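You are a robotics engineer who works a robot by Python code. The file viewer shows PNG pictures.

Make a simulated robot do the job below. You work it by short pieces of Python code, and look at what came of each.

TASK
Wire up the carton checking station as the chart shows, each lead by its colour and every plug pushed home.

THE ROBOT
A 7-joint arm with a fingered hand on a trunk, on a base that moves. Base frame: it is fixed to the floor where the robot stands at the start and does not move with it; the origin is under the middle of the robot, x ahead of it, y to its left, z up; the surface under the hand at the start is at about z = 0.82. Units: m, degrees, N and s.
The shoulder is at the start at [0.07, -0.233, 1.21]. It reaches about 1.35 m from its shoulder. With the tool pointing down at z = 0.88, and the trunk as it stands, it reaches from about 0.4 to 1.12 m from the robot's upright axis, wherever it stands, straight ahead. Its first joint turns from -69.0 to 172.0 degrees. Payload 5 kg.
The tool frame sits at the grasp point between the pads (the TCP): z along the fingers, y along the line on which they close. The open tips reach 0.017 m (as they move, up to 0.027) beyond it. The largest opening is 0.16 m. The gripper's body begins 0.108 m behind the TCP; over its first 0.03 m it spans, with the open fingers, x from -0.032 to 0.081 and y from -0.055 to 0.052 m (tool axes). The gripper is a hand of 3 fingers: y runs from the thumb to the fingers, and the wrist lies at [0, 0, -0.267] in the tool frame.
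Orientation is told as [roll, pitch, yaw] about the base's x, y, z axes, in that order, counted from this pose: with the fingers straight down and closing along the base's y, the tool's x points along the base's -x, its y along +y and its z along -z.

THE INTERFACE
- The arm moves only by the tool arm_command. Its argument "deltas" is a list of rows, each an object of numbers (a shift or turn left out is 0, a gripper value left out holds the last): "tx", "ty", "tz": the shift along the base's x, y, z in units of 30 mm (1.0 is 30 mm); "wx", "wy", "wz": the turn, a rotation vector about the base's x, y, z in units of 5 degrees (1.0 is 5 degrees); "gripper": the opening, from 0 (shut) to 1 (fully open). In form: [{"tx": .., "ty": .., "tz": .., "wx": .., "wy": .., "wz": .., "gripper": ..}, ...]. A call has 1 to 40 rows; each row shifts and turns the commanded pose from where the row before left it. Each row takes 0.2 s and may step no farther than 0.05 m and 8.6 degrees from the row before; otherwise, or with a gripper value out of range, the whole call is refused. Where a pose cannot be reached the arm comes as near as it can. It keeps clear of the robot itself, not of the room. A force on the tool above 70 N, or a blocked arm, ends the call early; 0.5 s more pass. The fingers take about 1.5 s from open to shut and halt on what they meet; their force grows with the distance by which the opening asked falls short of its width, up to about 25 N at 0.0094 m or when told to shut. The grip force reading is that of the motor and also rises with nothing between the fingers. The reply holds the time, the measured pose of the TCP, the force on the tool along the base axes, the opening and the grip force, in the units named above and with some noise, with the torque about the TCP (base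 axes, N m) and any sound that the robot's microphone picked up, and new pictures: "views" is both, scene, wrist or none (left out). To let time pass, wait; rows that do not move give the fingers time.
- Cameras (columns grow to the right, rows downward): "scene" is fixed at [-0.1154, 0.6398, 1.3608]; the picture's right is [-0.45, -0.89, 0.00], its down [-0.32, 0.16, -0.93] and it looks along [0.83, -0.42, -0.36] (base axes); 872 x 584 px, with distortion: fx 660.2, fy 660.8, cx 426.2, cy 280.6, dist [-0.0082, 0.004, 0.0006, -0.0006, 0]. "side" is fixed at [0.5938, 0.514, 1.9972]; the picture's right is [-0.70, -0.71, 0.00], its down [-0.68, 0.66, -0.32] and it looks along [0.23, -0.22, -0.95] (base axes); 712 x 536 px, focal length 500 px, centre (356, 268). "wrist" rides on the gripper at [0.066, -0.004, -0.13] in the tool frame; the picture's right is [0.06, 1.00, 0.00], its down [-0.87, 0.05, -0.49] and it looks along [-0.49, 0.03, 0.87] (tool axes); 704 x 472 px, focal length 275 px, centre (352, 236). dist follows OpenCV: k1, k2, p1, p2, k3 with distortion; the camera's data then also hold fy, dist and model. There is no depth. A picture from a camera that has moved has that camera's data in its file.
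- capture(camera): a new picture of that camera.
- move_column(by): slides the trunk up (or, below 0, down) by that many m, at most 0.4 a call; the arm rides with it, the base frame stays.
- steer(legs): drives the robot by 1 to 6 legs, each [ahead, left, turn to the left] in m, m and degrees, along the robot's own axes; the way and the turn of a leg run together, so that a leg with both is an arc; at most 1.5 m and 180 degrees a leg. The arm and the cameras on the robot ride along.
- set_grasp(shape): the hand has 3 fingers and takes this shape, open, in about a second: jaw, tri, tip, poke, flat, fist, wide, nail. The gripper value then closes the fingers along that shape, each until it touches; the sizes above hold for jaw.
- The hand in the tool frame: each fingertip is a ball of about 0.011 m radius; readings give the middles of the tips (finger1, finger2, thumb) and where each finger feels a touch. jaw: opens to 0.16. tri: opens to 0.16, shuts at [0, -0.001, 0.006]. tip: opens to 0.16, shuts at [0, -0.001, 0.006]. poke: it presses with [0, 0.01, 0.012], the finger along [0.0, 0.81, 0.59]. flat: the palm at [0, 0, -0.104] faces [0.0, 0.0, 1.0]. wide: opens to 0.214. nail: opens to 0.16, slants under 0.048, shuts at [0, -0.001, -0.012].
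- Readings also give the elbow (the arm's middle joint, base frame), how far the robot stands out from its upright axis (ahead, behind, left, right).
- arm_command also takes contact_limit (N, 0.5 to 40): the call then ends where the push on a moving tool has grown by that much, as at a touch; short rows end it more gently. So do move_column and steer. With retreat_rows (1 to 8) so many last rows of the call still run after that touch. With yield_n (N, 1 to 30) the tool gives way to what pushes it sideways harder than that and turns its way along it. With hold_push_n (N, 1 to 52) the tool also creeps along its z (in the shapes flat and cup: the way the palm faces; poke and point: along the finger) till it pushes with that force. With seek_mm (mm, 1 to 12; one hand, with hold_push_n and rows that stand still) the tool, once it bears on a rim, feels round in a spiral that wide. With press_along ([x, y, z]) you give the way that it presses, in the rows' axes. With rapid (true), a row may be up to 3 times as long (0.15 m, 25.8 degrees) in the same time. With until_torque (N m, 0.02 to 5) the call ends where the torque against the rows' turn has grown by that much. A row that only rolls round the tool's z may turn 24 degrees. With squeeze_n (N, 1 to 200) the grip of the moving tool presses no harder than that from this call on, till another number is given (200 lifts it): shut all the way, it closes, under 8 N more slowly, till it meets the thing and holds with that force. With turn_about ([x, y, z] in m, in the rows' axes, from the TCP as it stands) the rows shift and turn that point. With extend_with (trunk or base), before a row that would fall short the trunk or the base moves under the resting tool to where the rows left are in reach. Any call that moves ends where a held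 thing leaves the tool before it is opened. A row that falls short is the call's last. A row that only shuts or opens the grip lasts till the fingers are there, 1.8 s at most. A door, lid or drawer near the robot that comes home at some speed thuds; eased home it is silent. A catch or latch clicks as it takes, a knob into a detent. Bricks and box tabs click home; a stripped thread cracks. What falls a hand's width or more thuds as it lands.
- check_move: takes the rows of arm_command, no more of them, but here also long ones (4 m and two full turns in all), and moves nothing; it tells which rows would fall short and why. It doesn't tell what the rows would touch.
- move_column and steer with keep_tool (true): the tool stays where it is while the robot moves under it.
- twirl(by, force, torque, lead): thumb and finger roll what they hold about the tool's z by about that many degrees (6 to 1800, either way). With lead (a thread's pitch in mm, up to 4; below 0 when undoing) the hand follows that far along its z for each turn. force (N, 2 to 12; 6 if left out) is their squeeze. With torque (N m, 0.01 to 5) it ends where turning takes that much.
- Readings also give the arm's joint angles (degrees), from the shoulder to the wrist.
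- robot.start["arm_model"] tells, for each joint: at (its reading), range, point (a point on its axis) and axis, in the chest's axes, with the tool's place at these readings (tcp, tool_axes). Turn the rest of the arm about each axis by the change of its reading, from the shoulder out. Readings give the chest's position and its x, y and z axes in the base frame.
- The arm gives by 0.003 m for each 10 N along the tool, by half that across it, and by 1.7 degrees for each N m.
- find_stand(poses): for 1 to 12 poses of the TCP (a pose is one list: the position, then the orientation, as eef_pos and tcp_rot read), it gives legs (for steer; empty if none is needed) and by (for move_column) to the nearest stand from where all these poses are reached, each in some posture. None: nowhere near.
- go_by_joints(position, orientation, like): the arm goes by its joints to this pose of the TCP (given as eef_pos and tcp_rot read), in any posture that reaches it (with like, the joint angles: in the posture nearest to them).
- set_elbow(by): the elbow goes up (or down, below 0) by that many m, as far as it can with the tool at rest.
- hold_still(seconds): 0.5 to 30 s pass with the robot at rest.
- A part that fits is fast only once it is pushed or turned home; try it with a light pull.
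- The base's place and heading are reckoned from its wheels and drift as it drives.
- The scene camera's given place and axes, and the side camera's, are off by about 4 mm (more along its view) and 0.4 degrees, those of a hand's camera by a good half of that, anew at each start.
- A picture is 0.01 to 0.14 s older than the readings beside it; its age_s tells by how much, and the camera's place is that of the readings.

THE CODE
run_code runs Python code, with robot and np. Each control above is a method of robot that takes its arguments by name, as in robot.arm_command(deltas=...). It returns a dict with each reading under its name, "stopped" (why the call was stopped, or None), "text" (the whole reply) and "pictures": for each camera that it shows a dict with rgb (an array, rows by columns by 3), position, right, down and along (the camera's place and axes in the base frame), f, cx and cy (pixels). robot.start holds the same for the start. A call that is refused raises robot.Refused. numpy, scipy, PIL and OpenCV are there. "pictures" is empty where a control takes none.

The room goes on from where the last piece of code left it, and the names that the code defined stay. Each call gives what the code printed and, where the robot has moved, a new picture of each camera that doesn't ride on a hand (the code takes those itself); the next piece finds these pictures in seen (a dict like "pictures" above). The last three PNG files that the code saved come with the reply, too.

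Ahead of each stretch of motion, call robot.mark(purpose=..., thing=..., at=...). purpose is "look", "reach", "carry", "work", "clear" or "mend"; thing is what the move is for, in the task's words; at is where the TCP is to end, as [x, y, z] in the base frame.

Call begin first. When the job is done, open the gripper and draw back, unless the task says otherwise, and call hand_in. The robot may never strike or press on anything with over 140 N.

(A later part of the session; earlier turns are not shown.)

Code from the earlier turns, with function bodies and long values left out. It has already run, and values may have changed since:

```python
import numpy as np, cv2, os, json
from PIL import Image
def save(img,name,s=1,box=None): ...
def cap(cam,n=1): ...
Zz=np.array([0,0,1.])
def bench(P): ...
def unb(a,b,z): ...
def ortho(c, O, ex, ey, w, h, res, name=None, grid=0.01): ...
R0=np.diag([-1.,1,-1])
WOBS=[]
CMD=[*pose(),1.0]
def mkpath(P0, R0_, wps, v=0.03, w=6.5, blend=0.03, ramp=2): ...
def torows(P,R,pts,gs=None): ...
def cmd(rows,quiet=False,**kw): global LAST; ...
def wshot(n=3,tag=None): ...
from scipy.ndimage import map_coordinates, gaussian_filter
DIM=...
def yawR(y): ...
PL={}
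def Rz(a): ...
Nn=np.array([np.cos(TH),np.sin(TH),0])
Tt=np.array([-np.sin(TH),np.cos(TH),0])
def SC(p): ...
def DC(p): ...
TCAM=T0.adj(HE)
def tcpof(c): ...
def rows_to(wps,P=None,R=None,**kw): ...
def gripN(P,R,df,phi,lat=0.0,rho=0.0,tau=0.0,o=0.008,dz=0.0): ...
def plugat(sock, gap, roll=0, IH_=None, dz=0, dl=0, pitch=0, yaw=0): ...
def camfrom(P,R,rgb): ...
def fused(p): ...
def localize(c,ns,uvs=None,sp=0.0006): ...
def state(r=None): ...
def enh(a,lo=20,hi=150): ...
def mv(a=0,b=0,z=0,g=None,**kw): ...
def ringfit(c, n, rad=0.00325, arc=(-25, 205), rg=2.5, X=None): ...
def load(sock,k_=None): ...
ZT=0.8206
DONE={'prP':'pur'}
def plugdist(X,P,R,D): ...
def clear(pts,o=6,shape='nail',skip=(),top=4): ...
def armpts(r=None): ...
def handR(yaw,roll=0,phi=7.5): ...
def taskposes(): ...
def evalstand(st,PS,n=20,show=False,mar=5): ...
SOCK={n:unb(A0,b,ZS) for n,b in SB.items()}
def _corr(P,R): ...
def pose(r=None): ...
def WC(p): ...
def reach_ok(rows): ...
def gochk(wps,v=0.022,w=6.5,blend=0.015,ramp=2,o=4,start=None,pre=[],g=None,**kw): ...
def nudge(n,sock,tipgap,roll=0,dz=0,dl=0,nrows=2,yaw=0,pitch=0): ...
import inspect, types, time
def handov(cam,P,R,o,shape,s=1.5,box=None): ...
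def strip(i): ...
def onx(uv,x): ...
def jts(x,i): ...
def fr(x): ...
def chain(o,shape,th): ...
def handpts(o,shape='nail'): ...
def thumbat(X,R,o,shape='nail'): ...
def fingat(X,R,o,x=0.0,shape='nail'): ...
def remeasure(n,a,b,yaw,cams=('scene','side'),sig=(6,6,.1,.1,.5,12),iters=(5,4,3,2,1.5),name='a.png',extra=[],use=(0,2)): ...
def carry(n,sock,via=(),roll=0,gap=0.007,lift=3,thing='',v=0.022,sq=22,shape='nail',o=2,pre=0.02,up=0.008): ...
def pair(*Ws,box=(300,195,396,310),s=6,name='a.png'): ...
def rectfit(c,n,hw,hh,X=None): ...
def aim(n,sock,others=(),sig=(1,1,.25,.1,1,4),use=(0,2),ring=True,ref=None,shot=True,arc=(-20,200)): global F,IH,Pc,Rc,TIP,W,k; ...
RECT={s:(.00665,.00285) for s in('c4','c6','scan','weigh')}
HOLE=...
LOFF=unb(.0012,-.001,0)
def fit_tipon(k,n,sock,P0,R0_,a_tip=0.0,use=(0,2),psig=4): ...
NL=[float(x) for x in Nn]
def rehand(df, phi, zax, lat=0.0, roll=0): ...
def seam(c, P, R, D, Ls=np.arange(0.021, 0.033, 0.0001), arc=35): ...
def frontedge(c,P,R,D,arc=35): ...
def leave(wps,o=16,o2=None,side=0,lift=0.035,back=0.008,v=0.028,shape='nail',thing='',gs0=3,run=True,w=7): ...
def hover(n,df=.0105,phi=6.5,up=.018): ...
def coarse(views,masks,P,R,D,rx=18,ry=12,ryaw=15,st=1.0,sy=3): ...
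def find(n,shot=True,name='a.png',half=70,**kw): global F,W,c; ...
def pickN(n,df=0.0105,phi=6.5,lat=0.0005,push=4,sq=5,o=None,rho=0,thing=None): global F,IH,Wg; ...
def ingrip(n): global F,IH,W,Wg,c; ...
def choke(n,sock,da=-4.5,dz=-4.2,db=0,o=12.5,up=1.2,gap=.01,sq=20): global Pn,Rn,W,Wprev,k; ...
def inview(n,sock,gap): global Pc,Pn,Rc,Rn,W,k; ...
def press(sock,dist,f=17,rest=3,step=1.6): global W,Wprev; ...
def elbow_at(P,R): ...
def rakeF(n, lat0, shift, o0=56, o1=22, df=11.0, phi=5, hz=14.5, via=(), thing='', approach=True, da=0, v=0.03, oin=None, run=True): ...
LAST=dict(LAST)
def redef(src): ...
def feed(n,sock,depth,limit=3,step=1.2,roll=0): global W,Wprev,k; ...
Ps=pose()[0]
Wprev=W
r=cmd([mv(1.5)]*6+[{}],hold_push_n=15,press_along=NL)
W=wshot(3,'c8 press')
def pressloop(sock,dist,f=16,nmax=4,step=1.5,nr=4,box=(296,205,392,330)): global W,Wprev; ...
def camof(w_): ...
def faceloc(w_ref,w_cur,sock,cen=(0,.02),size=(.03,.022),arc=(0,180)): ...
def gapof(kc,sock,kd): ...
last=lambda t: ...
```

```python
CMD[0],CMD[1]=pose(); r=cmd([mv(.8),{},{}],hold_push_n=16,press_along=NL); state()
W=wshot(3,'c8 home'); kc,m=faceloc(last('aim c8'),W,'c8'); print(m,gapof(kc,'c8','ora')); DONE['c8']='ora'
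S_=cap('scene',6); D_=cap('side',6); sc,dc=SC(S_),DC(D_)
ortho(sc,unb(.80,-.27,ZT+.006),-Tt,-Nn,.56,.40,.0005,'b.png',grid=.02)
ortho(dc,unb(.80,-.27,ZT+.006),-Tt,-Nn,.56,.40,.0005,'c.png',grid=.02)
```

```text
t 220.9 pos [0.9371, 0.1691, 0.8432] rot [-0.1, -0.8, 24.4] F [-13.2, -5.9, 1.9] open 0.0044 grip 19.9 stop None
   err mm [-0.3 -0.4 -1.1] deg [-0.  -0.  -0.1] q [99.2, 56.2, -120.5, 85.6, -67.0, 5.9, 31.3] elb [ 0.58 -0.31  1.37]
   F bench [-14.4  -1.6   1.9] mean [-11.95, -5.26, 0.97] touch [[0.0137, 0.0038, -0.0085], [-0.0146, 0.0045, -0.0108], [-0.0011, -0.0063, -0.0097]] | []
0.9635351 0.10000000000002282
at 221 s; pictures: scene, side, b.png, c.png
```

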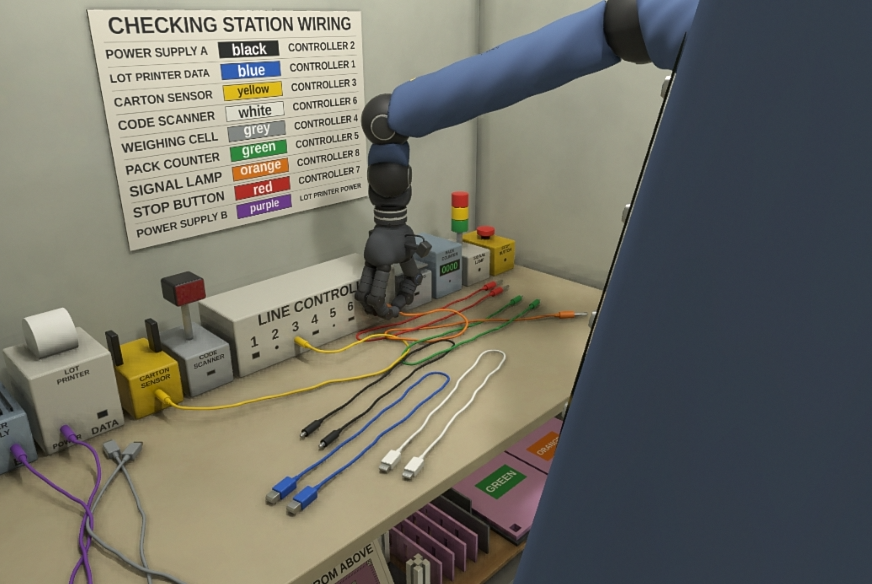

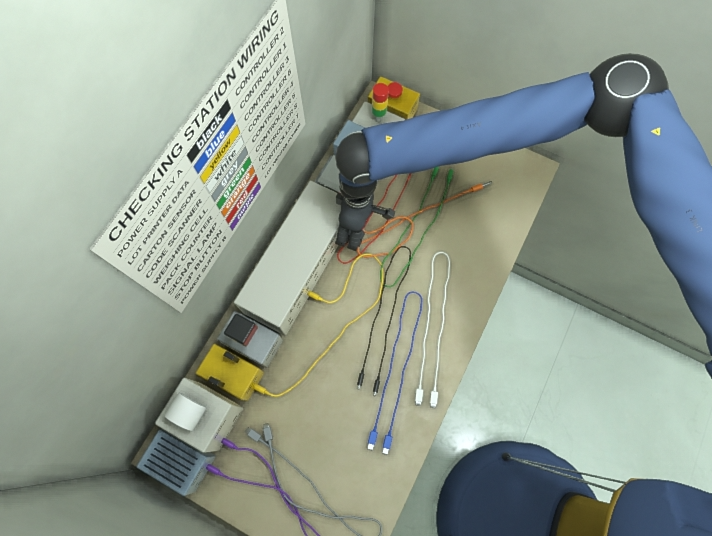

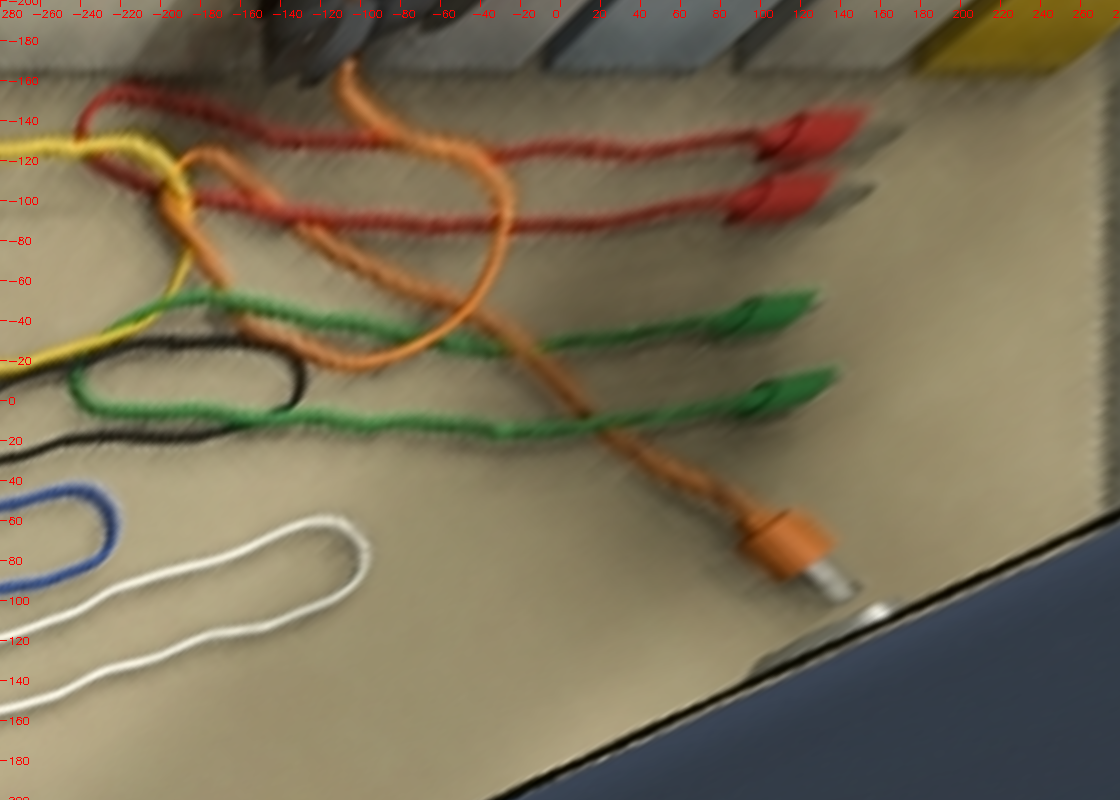

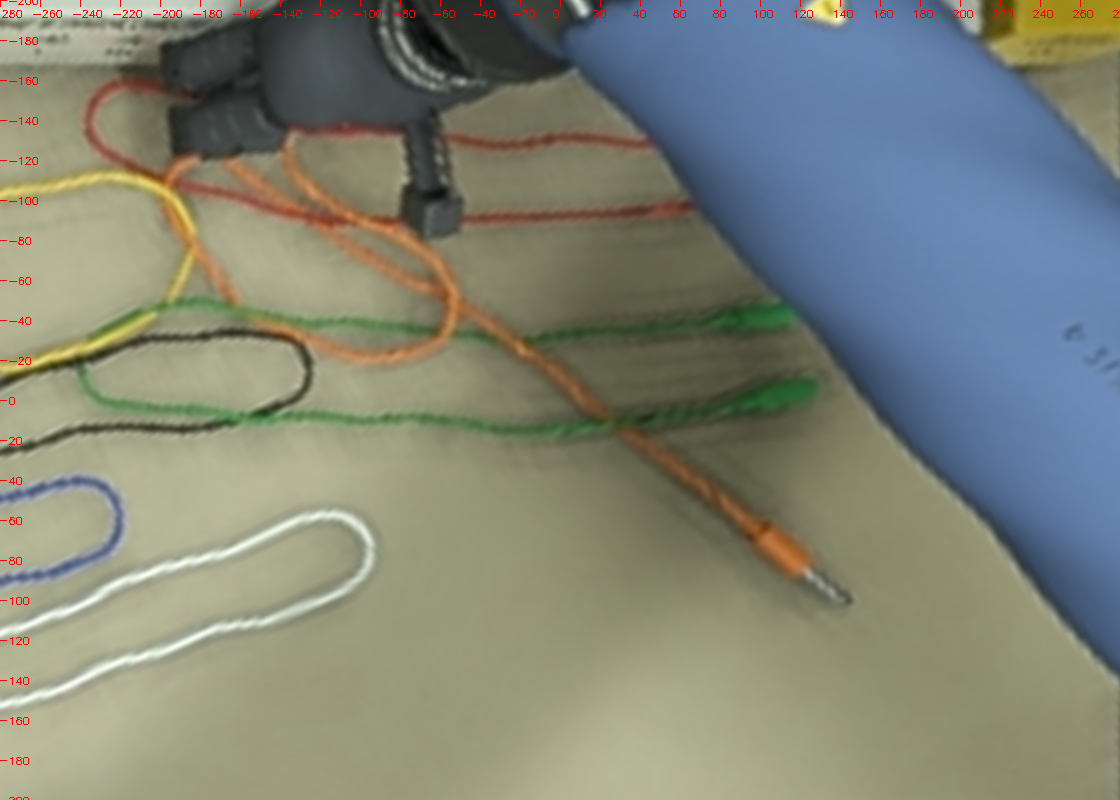

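```python
DIM['grn']=dict(DIM['yel'],pl=.011,pw=.0025)
Rh=handR(-77,roll=6.5,phi=0); Xt=unb(.755,-.380,ZT+.0155); Ph=thumbat(Xt+[0,0,.024],Rh,80)
r=leave([(unb(.86,-.25,.905),handR(-40)),(Ph+[0,0,.02],Rh),(Ph,Rh)],o=18,o2=80,thing='green plugs')
W=wshot(3,'over green'); save(W['rgb'],'w.png',1.5)
for n in('oraA','redB','redA','grnA','grnB'): find(n,shot=False,name=n+'.png' if n[0]=='g' else None,half=50,rx=12,ry=10)
```

```text
17 rows {'ctl': (18.0, 'f2.0.00', 2), 'oraA': (24.0, 'th.0.00', 16), '@c8': (24.7, 'f2.0.00', 2), 'table': (28.0, 'th.0.00', 16), 'weigh': (28.1, 'th.1.17', 2)}
   F bench [-0.4 -0.9  0.2] mean None touch [None, [-0.0253, 0.0207, -0.0127], None] | []
t 225.9 pos [0.8802, -0.107, 0.8709] rot [6.5, -0.2, -59.2] F [0.1, -0.2, -0.1] open 0.08 grip 0.0 stop None
   err mm [ 2.8  0.7 -0. ] deg [-0.2 -0.1 -0. ] q [100.3, 84.5, -113.2, 92.4, -70.4, -0.6, 93.1] elb [ 0.35 -0.45  1.33]
oraA [ 0.7133 -0.3902  0.8275] ypr [-1.299e+02  1.000e-01  0.000e+00] med 0.17 [140] tips [[-123.8, 73.6, 44.2], [-106.8, 98.4, 42.3], [-34.1, 24.7, 32.8]]
redB [ 0.8886 -0.4037  0.8276] ypr [-102.8   -0.    -0. ] med 0.16 [10] tips [[-51.0, -52.1, 44.3], [-24.6, -37.8, 42.4], [6.5, -136.5, 32.8]]
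redA [ 0.9195 -0.422   0.8276] ypr [-95.9  -0.    0. ] med 0.1 [4] tips [[-72.0, -78.1, 44.3], [-44.1, -67.1, 42.4], [-25.0, -168.9, 32.8]]
grnA [ 0.8405 -0.3858  0.8266] ypr [-82.6  -0.    0. ] med 0.17 [111] tips [[-41.9, 14.2, 45.2], [-12.2, 18.5, 43.4], [-17.1, -84.9, 33.7]]
grnB [ 0.8023 -0.3952  0.8265] ypr [-77.8  -0.    0. ] med 0.15 [113] tips [[-41.7, 57.0, 45.3], [-11.7, 58.8, 43.4], [-25.2, -43.9, 33.8]]
at 226 s; pictures: scene, side, w.png, grnA.png, grnB.png
```

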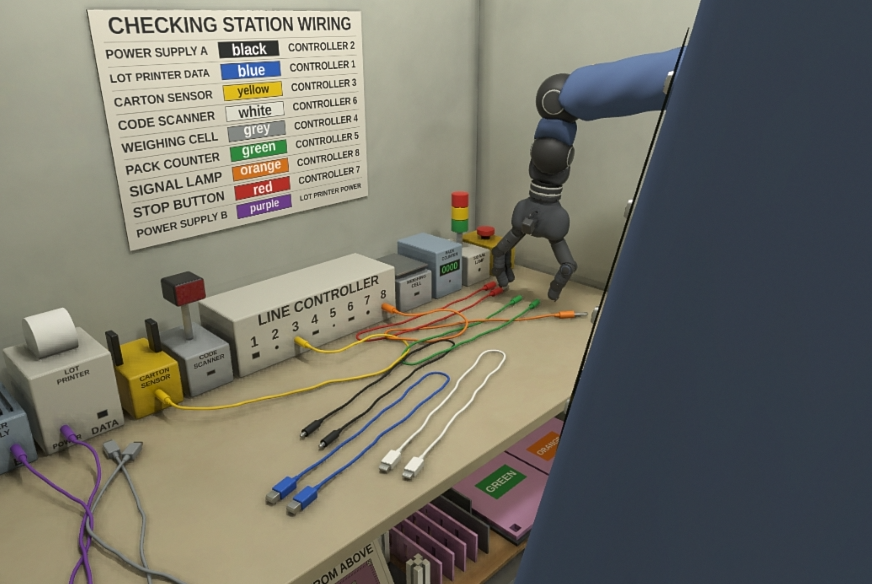

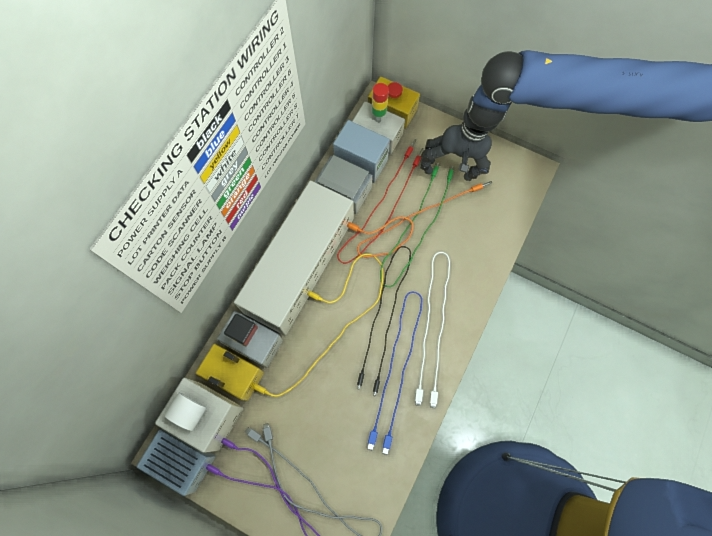

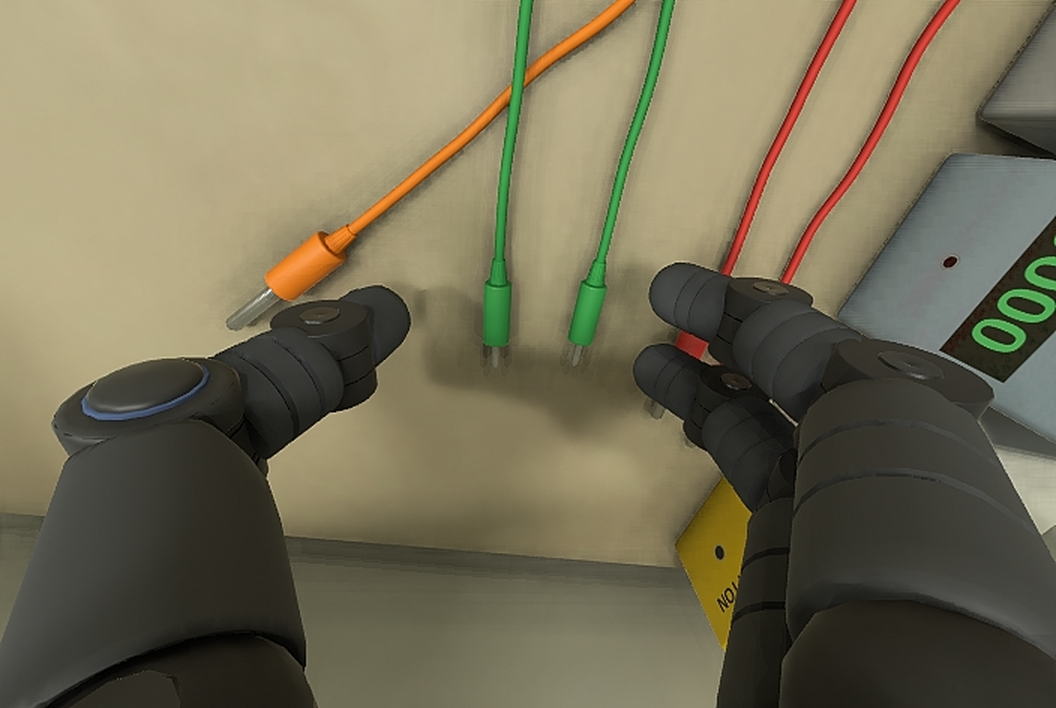

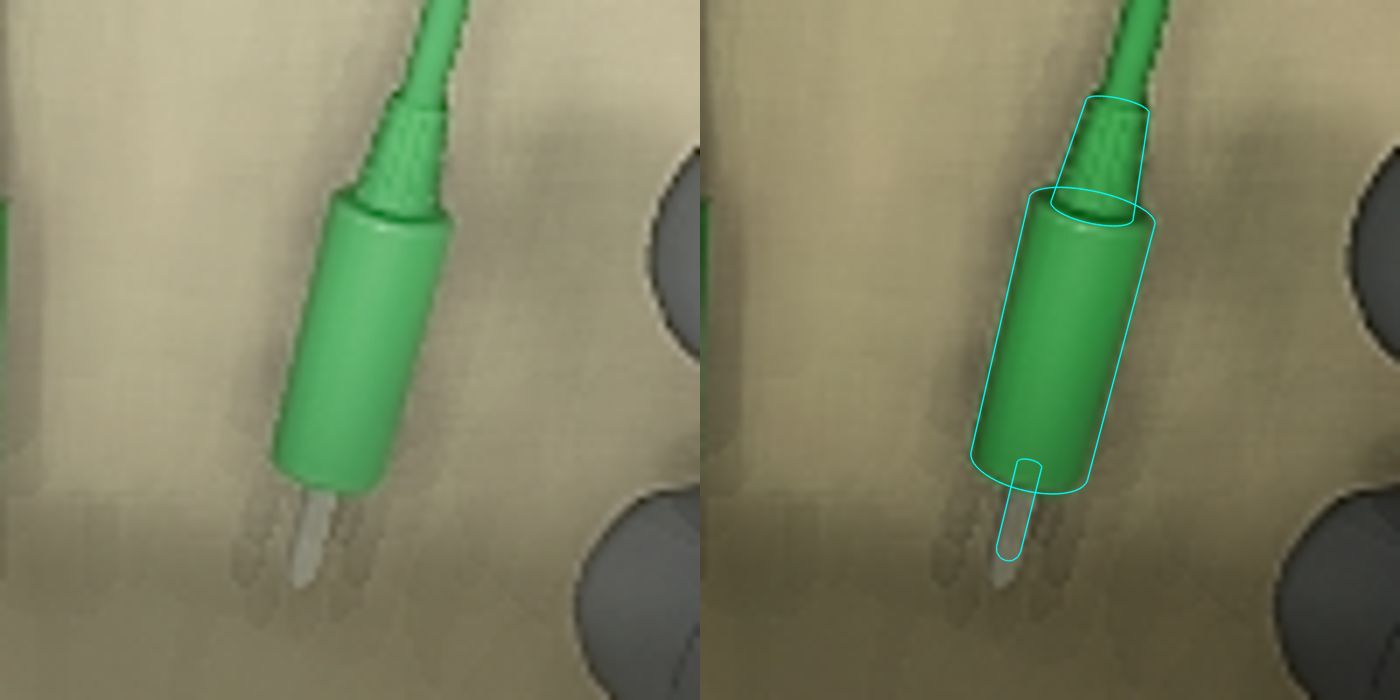

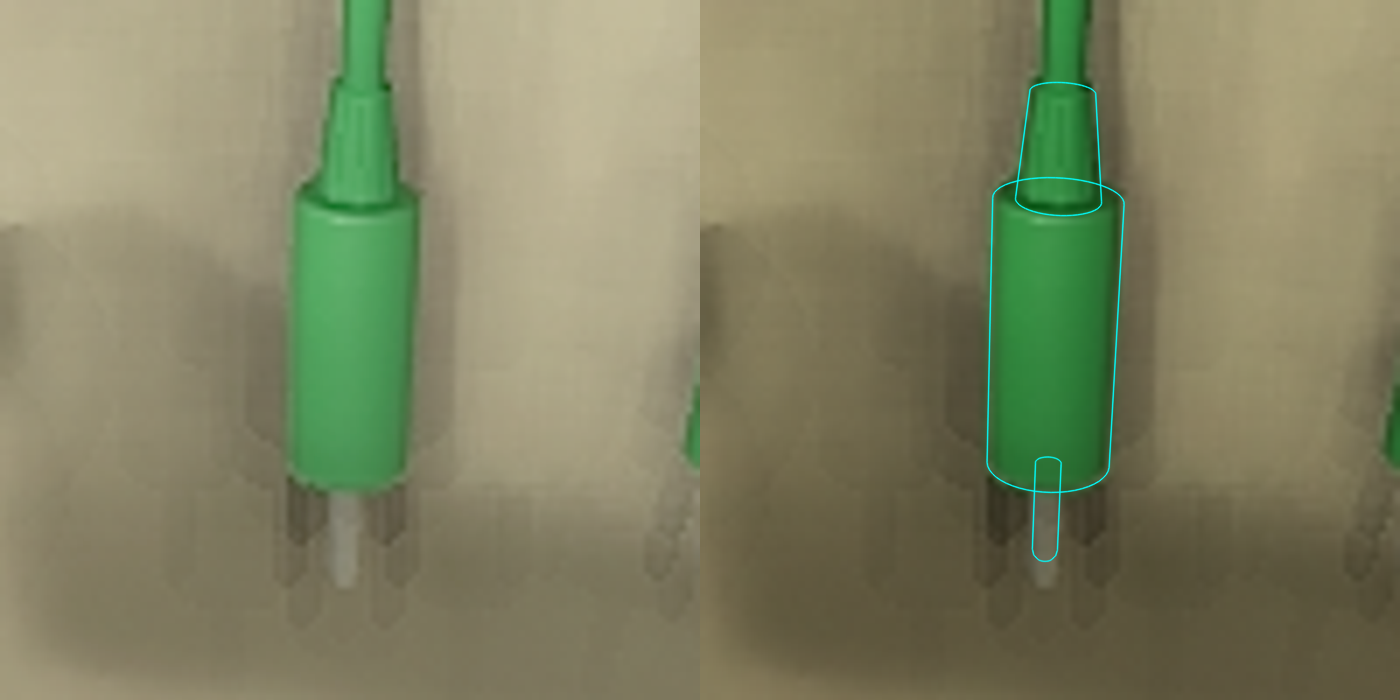

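```python
DIM['grn']=dict(DIM['yel']); HOLE.update(c5=.0022,count=.0022)
PL['redA']=(unb(.930,-.409,ZT+.007),yawR(-90)); PL['redB']=(unb(.899,-.394,ZT+.007),yawR(-92))
P,R=tcpof(fused(W)); CMD[0],CMD[1]=P,R
Pp,Rp=PL['grnB']; R2=Rp@Rz(3)@R0
def fpos(lat,d,h): X=Pp+Rp@np.array([-d,lat,0])/1000; X[2]=ZT+h/1000; return fingat(X,R2,80,-.015)
wps=[(thumbat(unb(.752,-.378,ZT+.0165),Rh,80),Rh),(thumbat(unb(.724,-.377,ZT+.0165),Rh,80),Rh),(fpos(19.5,12,15.3),R2),(fpos(-8.5,12,15.3),R2)]
pts=mkpath(P,R,wps,v=.009,w=3,blend=.003,ramp=1); print(len(pts),clear(pts[:-4],o=80,top=6))
rows=torows(P,R,pts); assert reach_ok(rows)
robot.mark(purpose='work',thing='slide the front green plug and the orange plug clear',at=pts[-1][0].tolist()); r=cmd(rows); state()
PL['grnB']=(Pp+Rp@np.array([0,-.0235,0]),Rp@Rz(-4)); Ph,R3=hover('grnB',up=.02)
robot.mark(purpose='reach',thing='first green plug',at=Ph.tolist())
rows=rows_to([(Ph,R3)],CMD[0],CMD[1],v=.012,ramp=1)
for i,g in enumerate((60,35,20)): rows[i]['gripper']=g/160
r=cmd(rows+[{}]); state()
F=find('grnB',rx=12,ry=10); save(W['rgb'],'w.png',1.5)
```

```text
13 {'oraA': (-8.9, 'th.0.00'), 'table': (4.8, 'th.0.00'), 'grnA': (5.0, 'f2.0.00'), 'grnB': (6.1, 'f2.0.00'), 'redB': (32.6, 'f2.0.00'), 'redA': (61.6, 'f2.0.00')}
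t 228.8 pos [0.8246, -0.14, 0.8434] rot [0.1, -0.1, -56.8] F [-0.1, 0.1, 1.4] open 0.0797 grip 0.0 stop None
   err mm [2.5 2.  1.5] deg [-0.  -0.1  0.2] q [96.9, 86.5, -112.6, 93.8, -74.1, -1.1, 90.1] elb [ 0.33 -0.45  1.33]
   F bench [-0.1  0.1  1.4] mean None touch [None, [-0.014, 0.0437, 0.0147], None] | []
t 230.6 pos [0.8589, -0.1231, 0.8394] rot [0.0, 0.1, -57.3] F [-0.7, -0.5, 0.2] open 0.0218 grip 0.0 stop None
   err mm [3.2 0.2 1.2] deg [0.1 0.1 0.2] q [95.4, 82.5, -112.0, 89.6, -73.3, 0.5, 90.6] elb [ 0.37 -0.44  1.33]
   F bench [-0.8 -0.3  0.2] mean None touch None | []
grnB [ 0.7839 -0.3941  0.8266] ypr [-85.8   0.    0. ] med 0.24 [139] tips [[-37.3, 12.5, 25.8], [-8.2, 18.4, 26.0], [-14.1, -28.2, 26.5]]
at 231 s; pictures: scene, side, a.png, w.png
```

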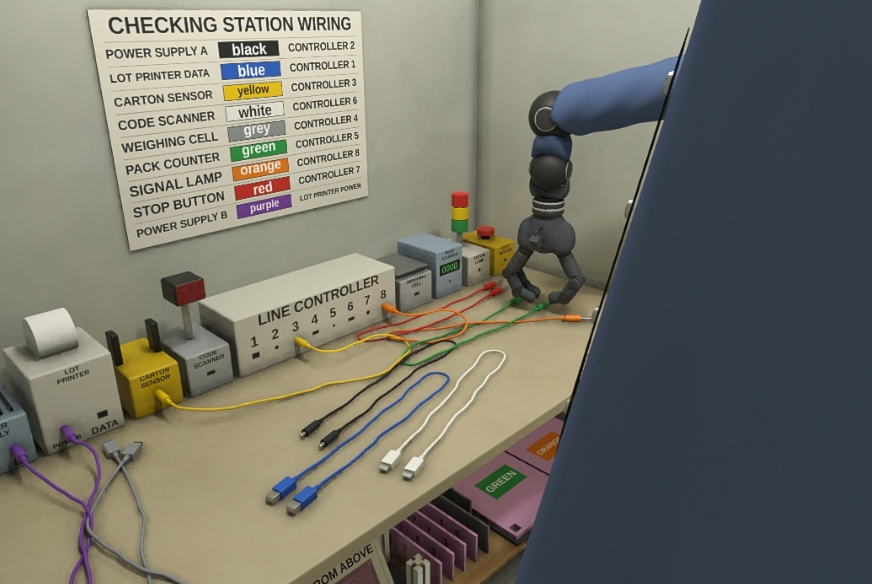

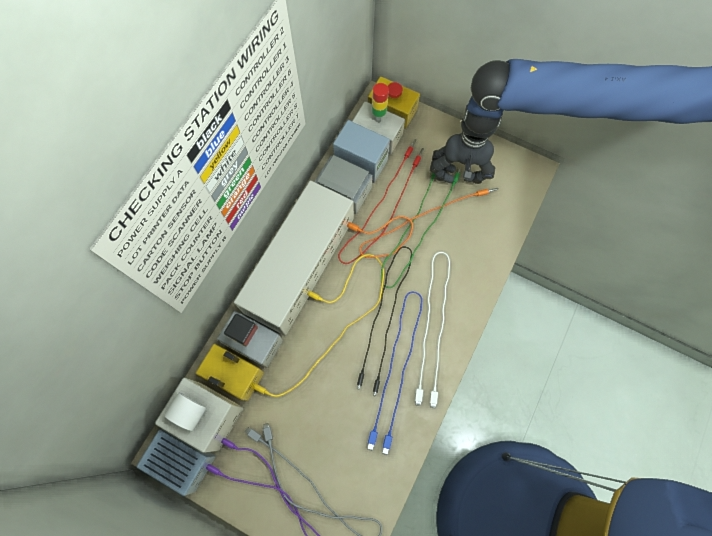

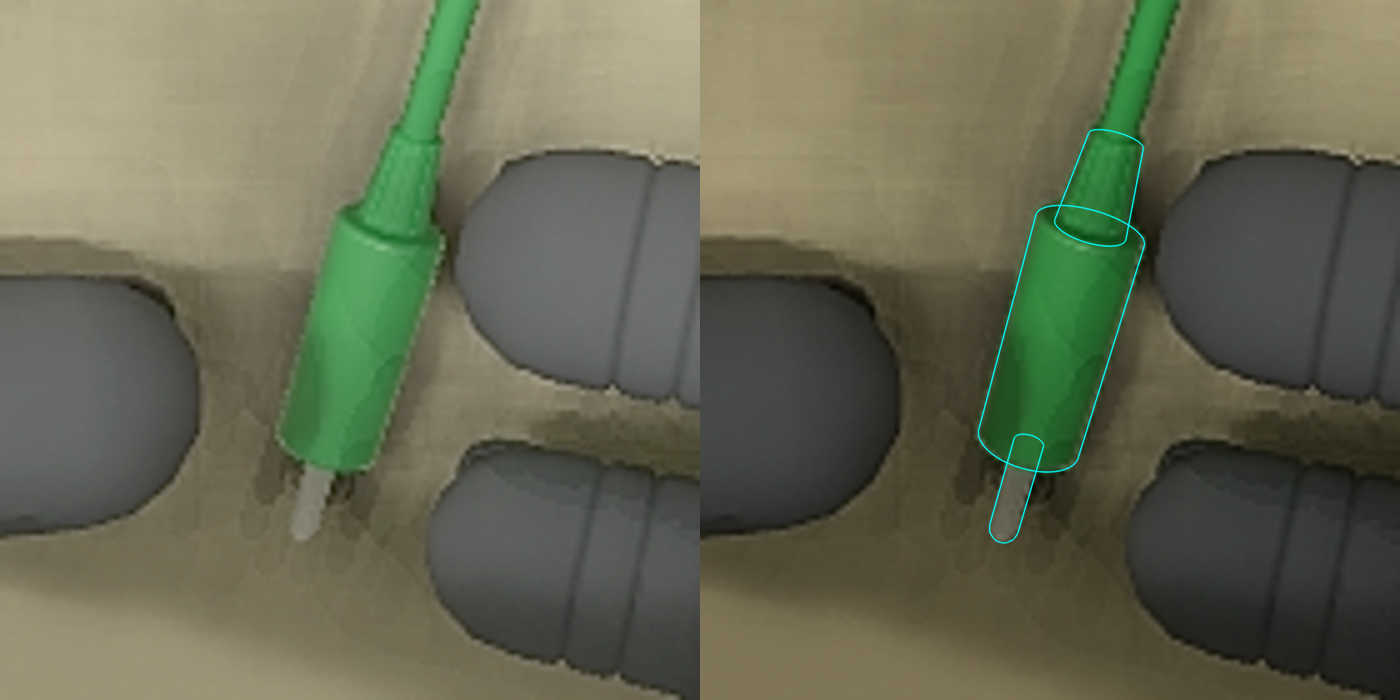

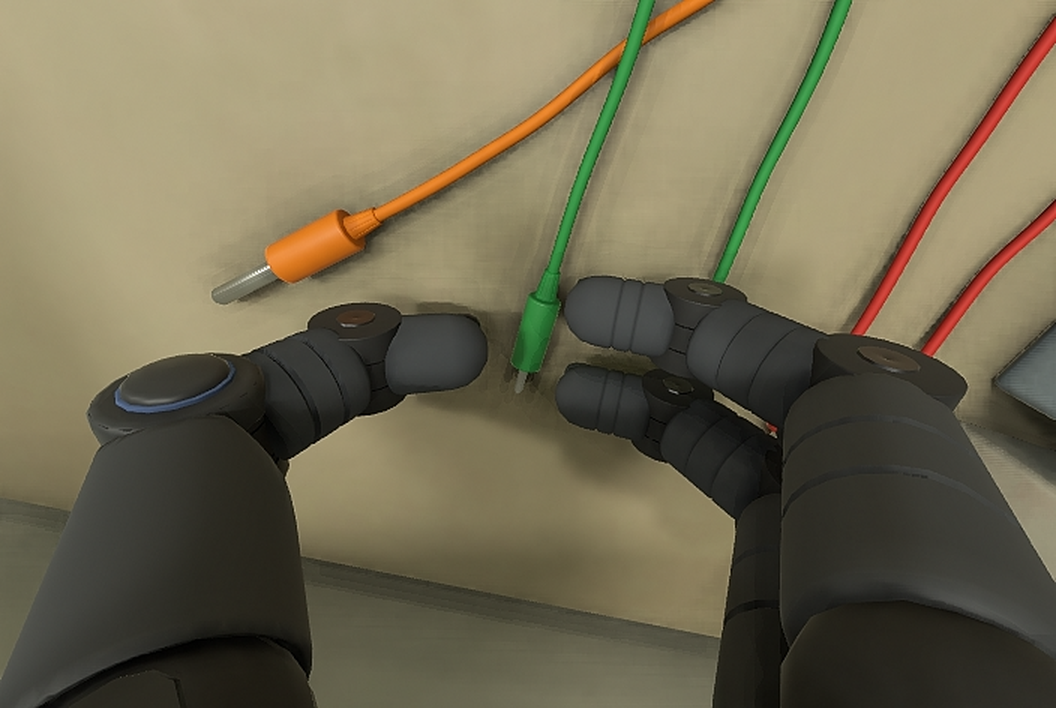

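```python
Fg=F; PL['oraA']=(unb(.685,-.355,ZT+.007),yawR(-143)); find('oraA',shot=False,name=None,rx=20,ry=20); F=Fg
Pg,Rg=gripN(*PL['grnB'],.0115,5.5,lat=-.0012); print(clear([(Pg,Rg)],o=17.5,skip=('grnB','table')))
pickN('grnB',df=.0115,phi=5.5,lat=-.0012,o=17.5,thing='first green plug')
```

```text
oraA [ 0.7102 -0.3537  0.8275] ypr [-145.6   -0.    -0. ] med 0.53 [78] tips [[-67.5, 49.0, 24.9], [-57.9, 77.1, 25.0], [-20.6, 48.5, 25.5]]
{'grnA': (0.5, 'f2.1.00'), 'oraA': (16.6, 'th.1.00'), 'redB': (50.0, 'f2.1.67'), 'redA': (76.4, 'f2.2.00')}
down [0.8595, -0.1156, 0.8192] [-0.6, 2.0, 4.3] [[0.0154, 0.0164, -0.0009], None, [-0.0005, -0.0207, -0.001]]
t 233.9 pos [0.86, -0.1159, 0.8191] rot [0.2, -0.2, -62.4] F [0.0, 0.2, 3.5] open 0.0049 grip 4.8 stop None
   err mm [ 1.9 -0.8 -0.1] deg [-0.1 -0.3  0.1] q [93.0, 81.6, -112.0, 89.4, -70.7, 0.0, 96.5] elb [ 0.38 -0.44  1.32]
   F bench [0.1 0.2 3.5] mean [0.81, 0.87, 4.37] touch [[0.0148, 0.0093, -0.0038], [-0.0147, 0.0069, -0.0061], [-0.0017, -0.0076, -0.0076]] | []
grnB ypr [-85.9   0.    0. ] med 0.24 [78] tips [[-40.6, 10.8, 4.9], [-11.4, 14.4, 5.1], [-23.1, -15.2, 5.3]]
in hand [-24.7  -2.4  -7.4] [-5.7  0.2 -0.2]
at 234 s; pictures: scene, side, b.png
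```

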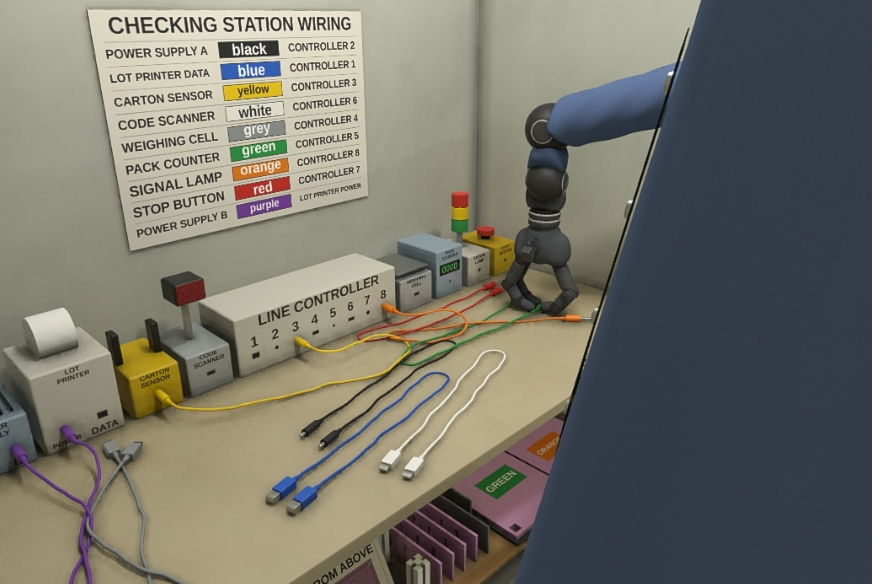

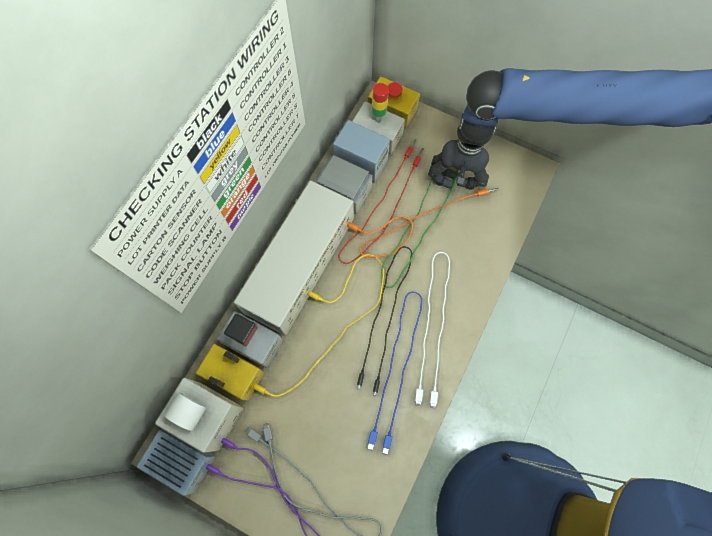

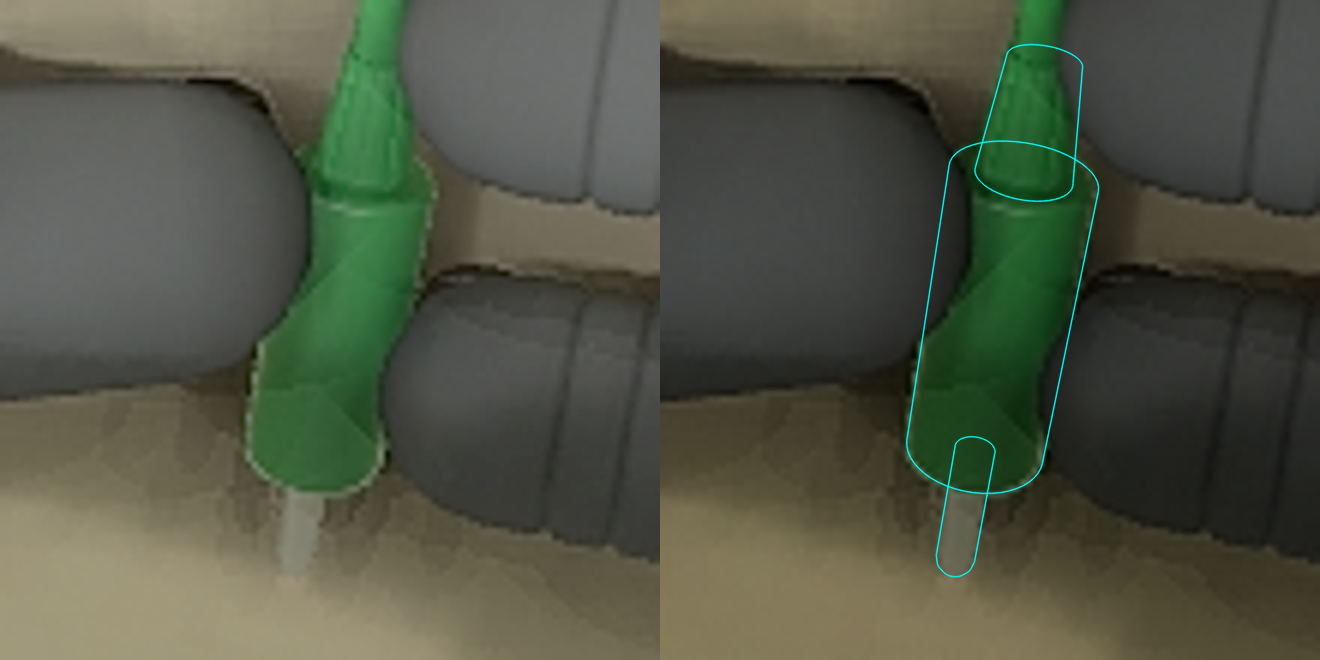

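```python
src=inspect.getsource(ingrip).replace("c=fused(W); m=","c=fused(W); c=camfrom(*tcpof(c),W['rgb']); c.p=c.p+Zz*(0.7*(ZG-tcpof(c)[0][2]) if ZG else 0); m="); redef(src); ZG=.8186
ingrip('grnB')
carry('grnB','c5',via=[(unb(.785,-.30,.89),handR(-70)),(unb(.85,-.04,.90),handR(-10))],thing='green plug to CONTROLLER 5',sq=6,gap=.006,v=.028)
aim('grnB','c5',['c4','c6'],sig=(.7,1,.4,.1,1.5,4),use=(0,2)); save(W['rgb'],'w.png',1.5)
```

```text
grnB ypr [-85.9   0.1   0. ] med 0.24 [80] tips [[-40.3, 10.8, 4.5], [-11.1, 14.4, 4.8], [-22.8, -15.2, 4.9]]
in hand [-24.4  -2.4  -7.7] [-5.7  0.2 -0.2]
19 rows {'ctl': (20.3, 'f2.0.00'), '@c3': (24.4, 'f2.1.33'), 'grnA': (27.7, 'f2.1.00'), 'oraA': (34.7, 'th.1.00')} end {'ctl': (20.3, 'f2.0.00'), 'table': (24.1, 'f1.0.00'), '@c3': (24.4, 'f2.1.33'), '@c8': (55.3, 'th.2.00')} home {'ctl': (0.3, 'f2.0.00'), '@c3': (23.6, 'f2.1.33'), 'table': (24.1, 'f1.0.00'), '@c8': (54.4, 'th.2.00')}
lift 0.0049 5.1 [[0.0136, 0.0038, -0.0091], [-0.0148, 0.004, -0.0097], [-0.001, -0.0058, -0.0105]]
t 239.1 pos [0.8809, 0.2764, 0.841] rot [0.1, -0.3, 23.4] F [-0.2, -0.6, -0.3] open 0.0049 grip 5.9 stop None
   err mm [-2.8 -0.4 -2.7] deg [-0.  -0.1 -0.1] q [96.2, 51.5, -115.1, 92.4, -69.3, 2.5, 43.5] elb [ 0.62 -0.27  1.36]
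   F bench [-0.4 -0.5 -0.3] mean None touch [[0.0131, 0.0043, -0.0086], [-0.0139, 0.004, -0.0095], [-0.0007, -0.0061, -0.0108]] | []
[[0.0146, 0.0124, -0.0124], [-0.0148, 0.0131, -0.0125], [-0.0003, -0.0152, -0.0128]]
loc shift [ 1.09 -0.27  0.06] [-0.02 -0.    0.  ] {'c5': [0.0, -0.0], 'c4': [0.9, 0.6], 'c6': [-0.7, -0.1]}
in hand [-24.4  -2.4  -7.7] [-6.   0.6 -0.2] [0.31 0.11 0.35 0.1  1.43 0.37] tips [[-40.4, 10.7, 4.2], [-11.2, 14.4, 4.7], [-22.7, -15.2, 4.8]]
tip rel socket [-6.9 -2.2 -1.9] ypr [-0.3  0.4 -0. ]
at 239 s; pictures: scene, side, b.png, a.png, w.png
```

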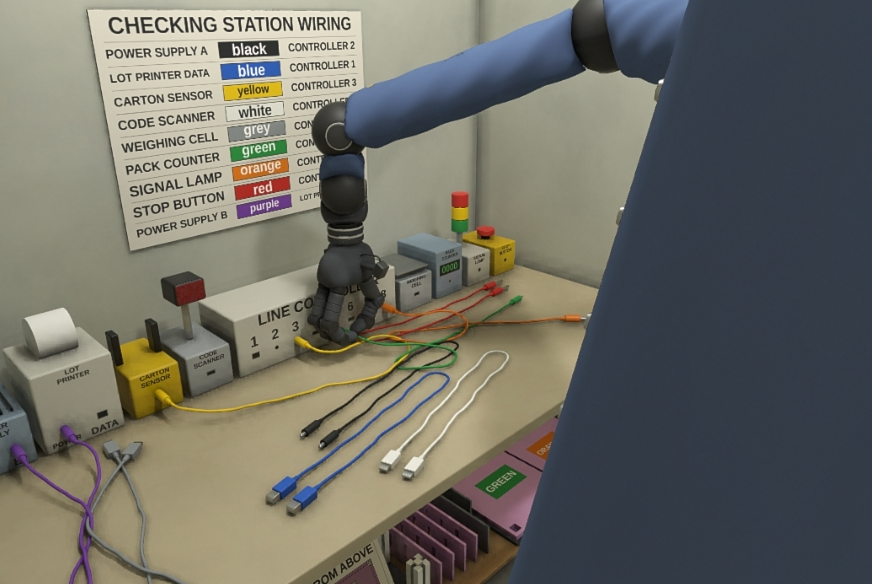

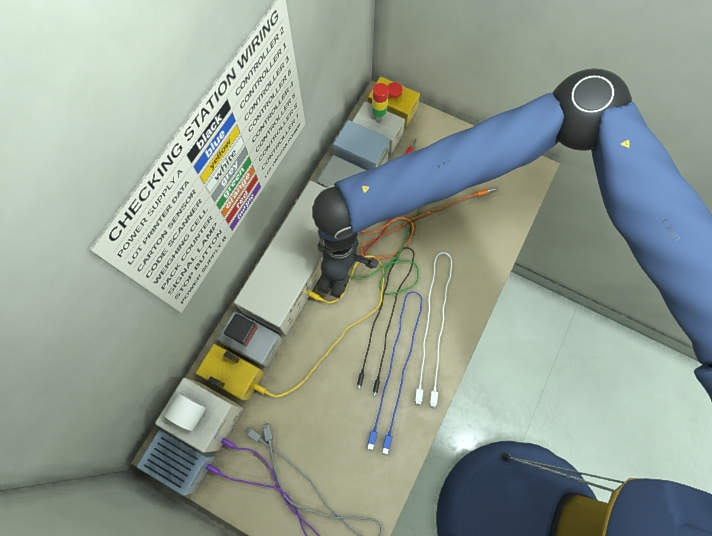

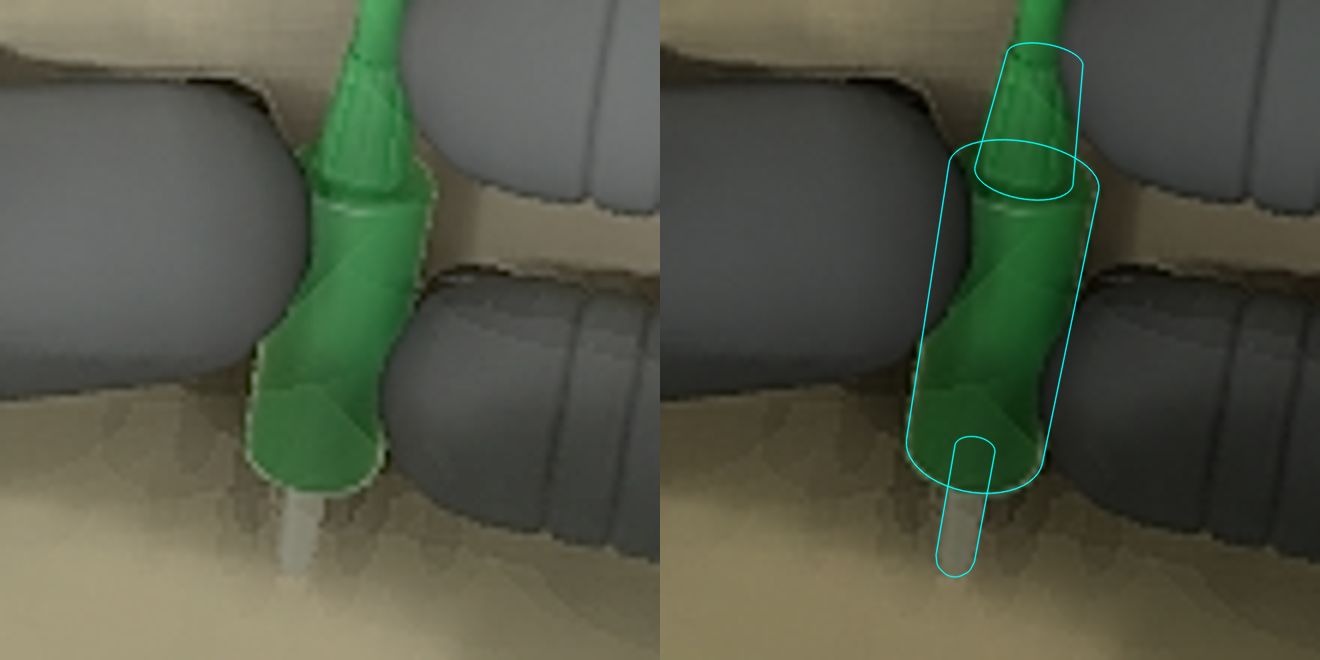

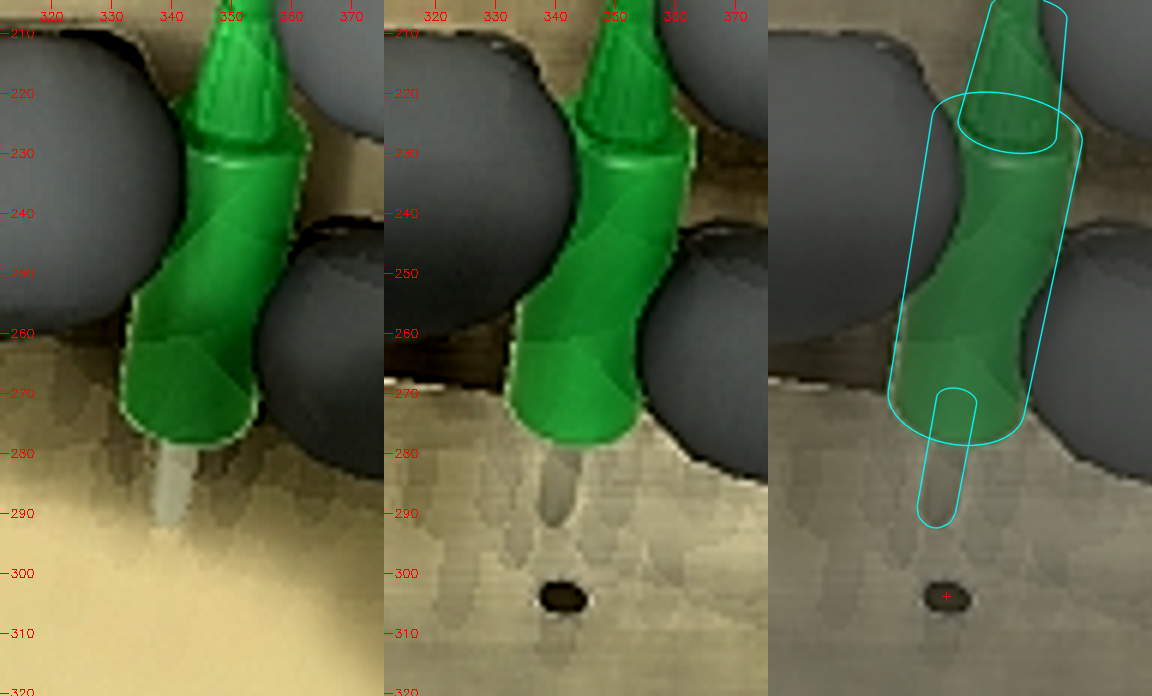

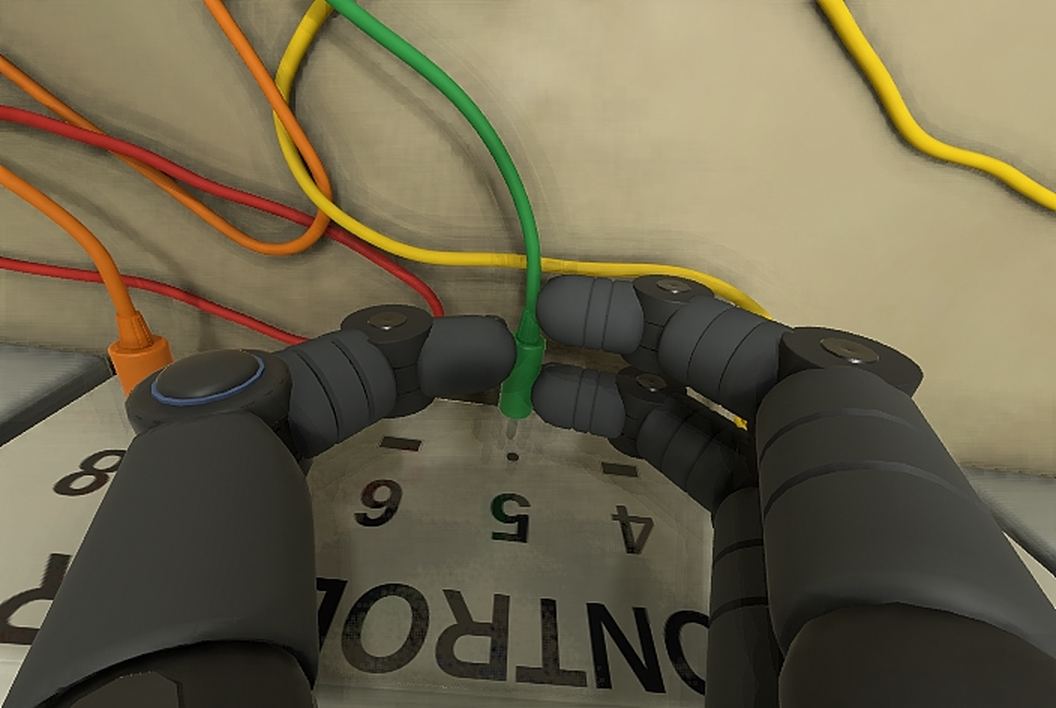

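```python
def lineup(n,sock,others=(),roll=0,tol=.9,use=(0,2),thing='',tg=.0018):
    robot.mark(purpose='work',thing=thing,at=plugat(sock,0,roll=roll)[0].tolist())
    for it in range(3):
        r=cmd(nudge(n,sock,tg if it==0 else min(tg,-TIP[0]/1000),nrows=2 if TIP[0]<-5 else 1,roll=roll),quiet=True); Fv=bench(np.array(r['wrist_force'],float)); print('F',Fv.round(1))
        aim(n,sock,others,sig=(.5,.5,.25,.1,1,2),use=use,arc=(-5,185))
        if Fv[0]<-1.6: print('CONTACT'); return False
        if abs(TIP[1])<tol and abs(TIP[2])<tol: return True
    return False
if lineup('grnB','c5',['c4'],thing='green plug into CONTROLLER 5'):
    Image.open('a.png').save('b.png'); feed('grnB','c5',5.8)
```

```text
F [-0.1 -0.6 -0.2]
loc shift [0.43 0.18 0.07] [-0.02 -0.01  0.01] {'c5': [-0.0, -0.0], 'c4': [0.7, 0.3]}
in hand [-24.4  -2.   -7.7] [-5.1  0.7 -0.2] [0.22 0.12 0.23 0.1  0.97 0.36] tips [[-40.2, 10.9, 4.2], [-11.0, 14.2, 4.7], [-22.9, -15.3, 4.8]]
tip rel socket [-1.2  1.2  0.2] ypr [ 0.5  0.4 -0.1]
F [-0.1  0.6  0.8]
loc shift [ 0.69 -0.46  0.11] [-0.02 -0.01 -0.01] {'c5': [-0.0, -0.0], 'c4': [0.9, 0.5]}
in hand [-24.5  -2.   -7.7] [-4.9  0.8 -0.2] [0.22 0.11 0.23 0.1  0.97 0.34] tips [[-40.2, 11.0, 4.2], [-11.0, 14.2, 4.7], [-23.0, -15.3, 4.8]]
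tip rel socket [-1.6  0.1  0.6] ypr [ 0.6 -0.2  0. ]
t 242.1 pos [0.8893, 0.2824, 0.8409] rot [-0.1, -0.6, 22.7] F [0.3, -1.3, 0.1] open 0.0046 grip 6.0 stop stopped in row 7: the force on the tool changed by as much as was asked; the commanded pose now lies on the row's line, as far along as the tool got
   err mm [-3.1  1.2 -1.9] deg [-0.3  0.1 -0.1] q [95.9, 50.6, -114.7, 91.1, -69.5, 2.5, 43.9] elb [ 0.62 -0.26  1.35]
   F bench [-0.1 -1.3  0.1] mean None touch [[0.0129, 0.0031, -0.0072], [-0.0142, 0.0038, -0.01], [-0.001, -0.0061, -0.0093]] | []
moved [ 4.3  1.5 -2.3] depth 2.7
at 242 s; pictures: scene, side, b.png, a.png
```

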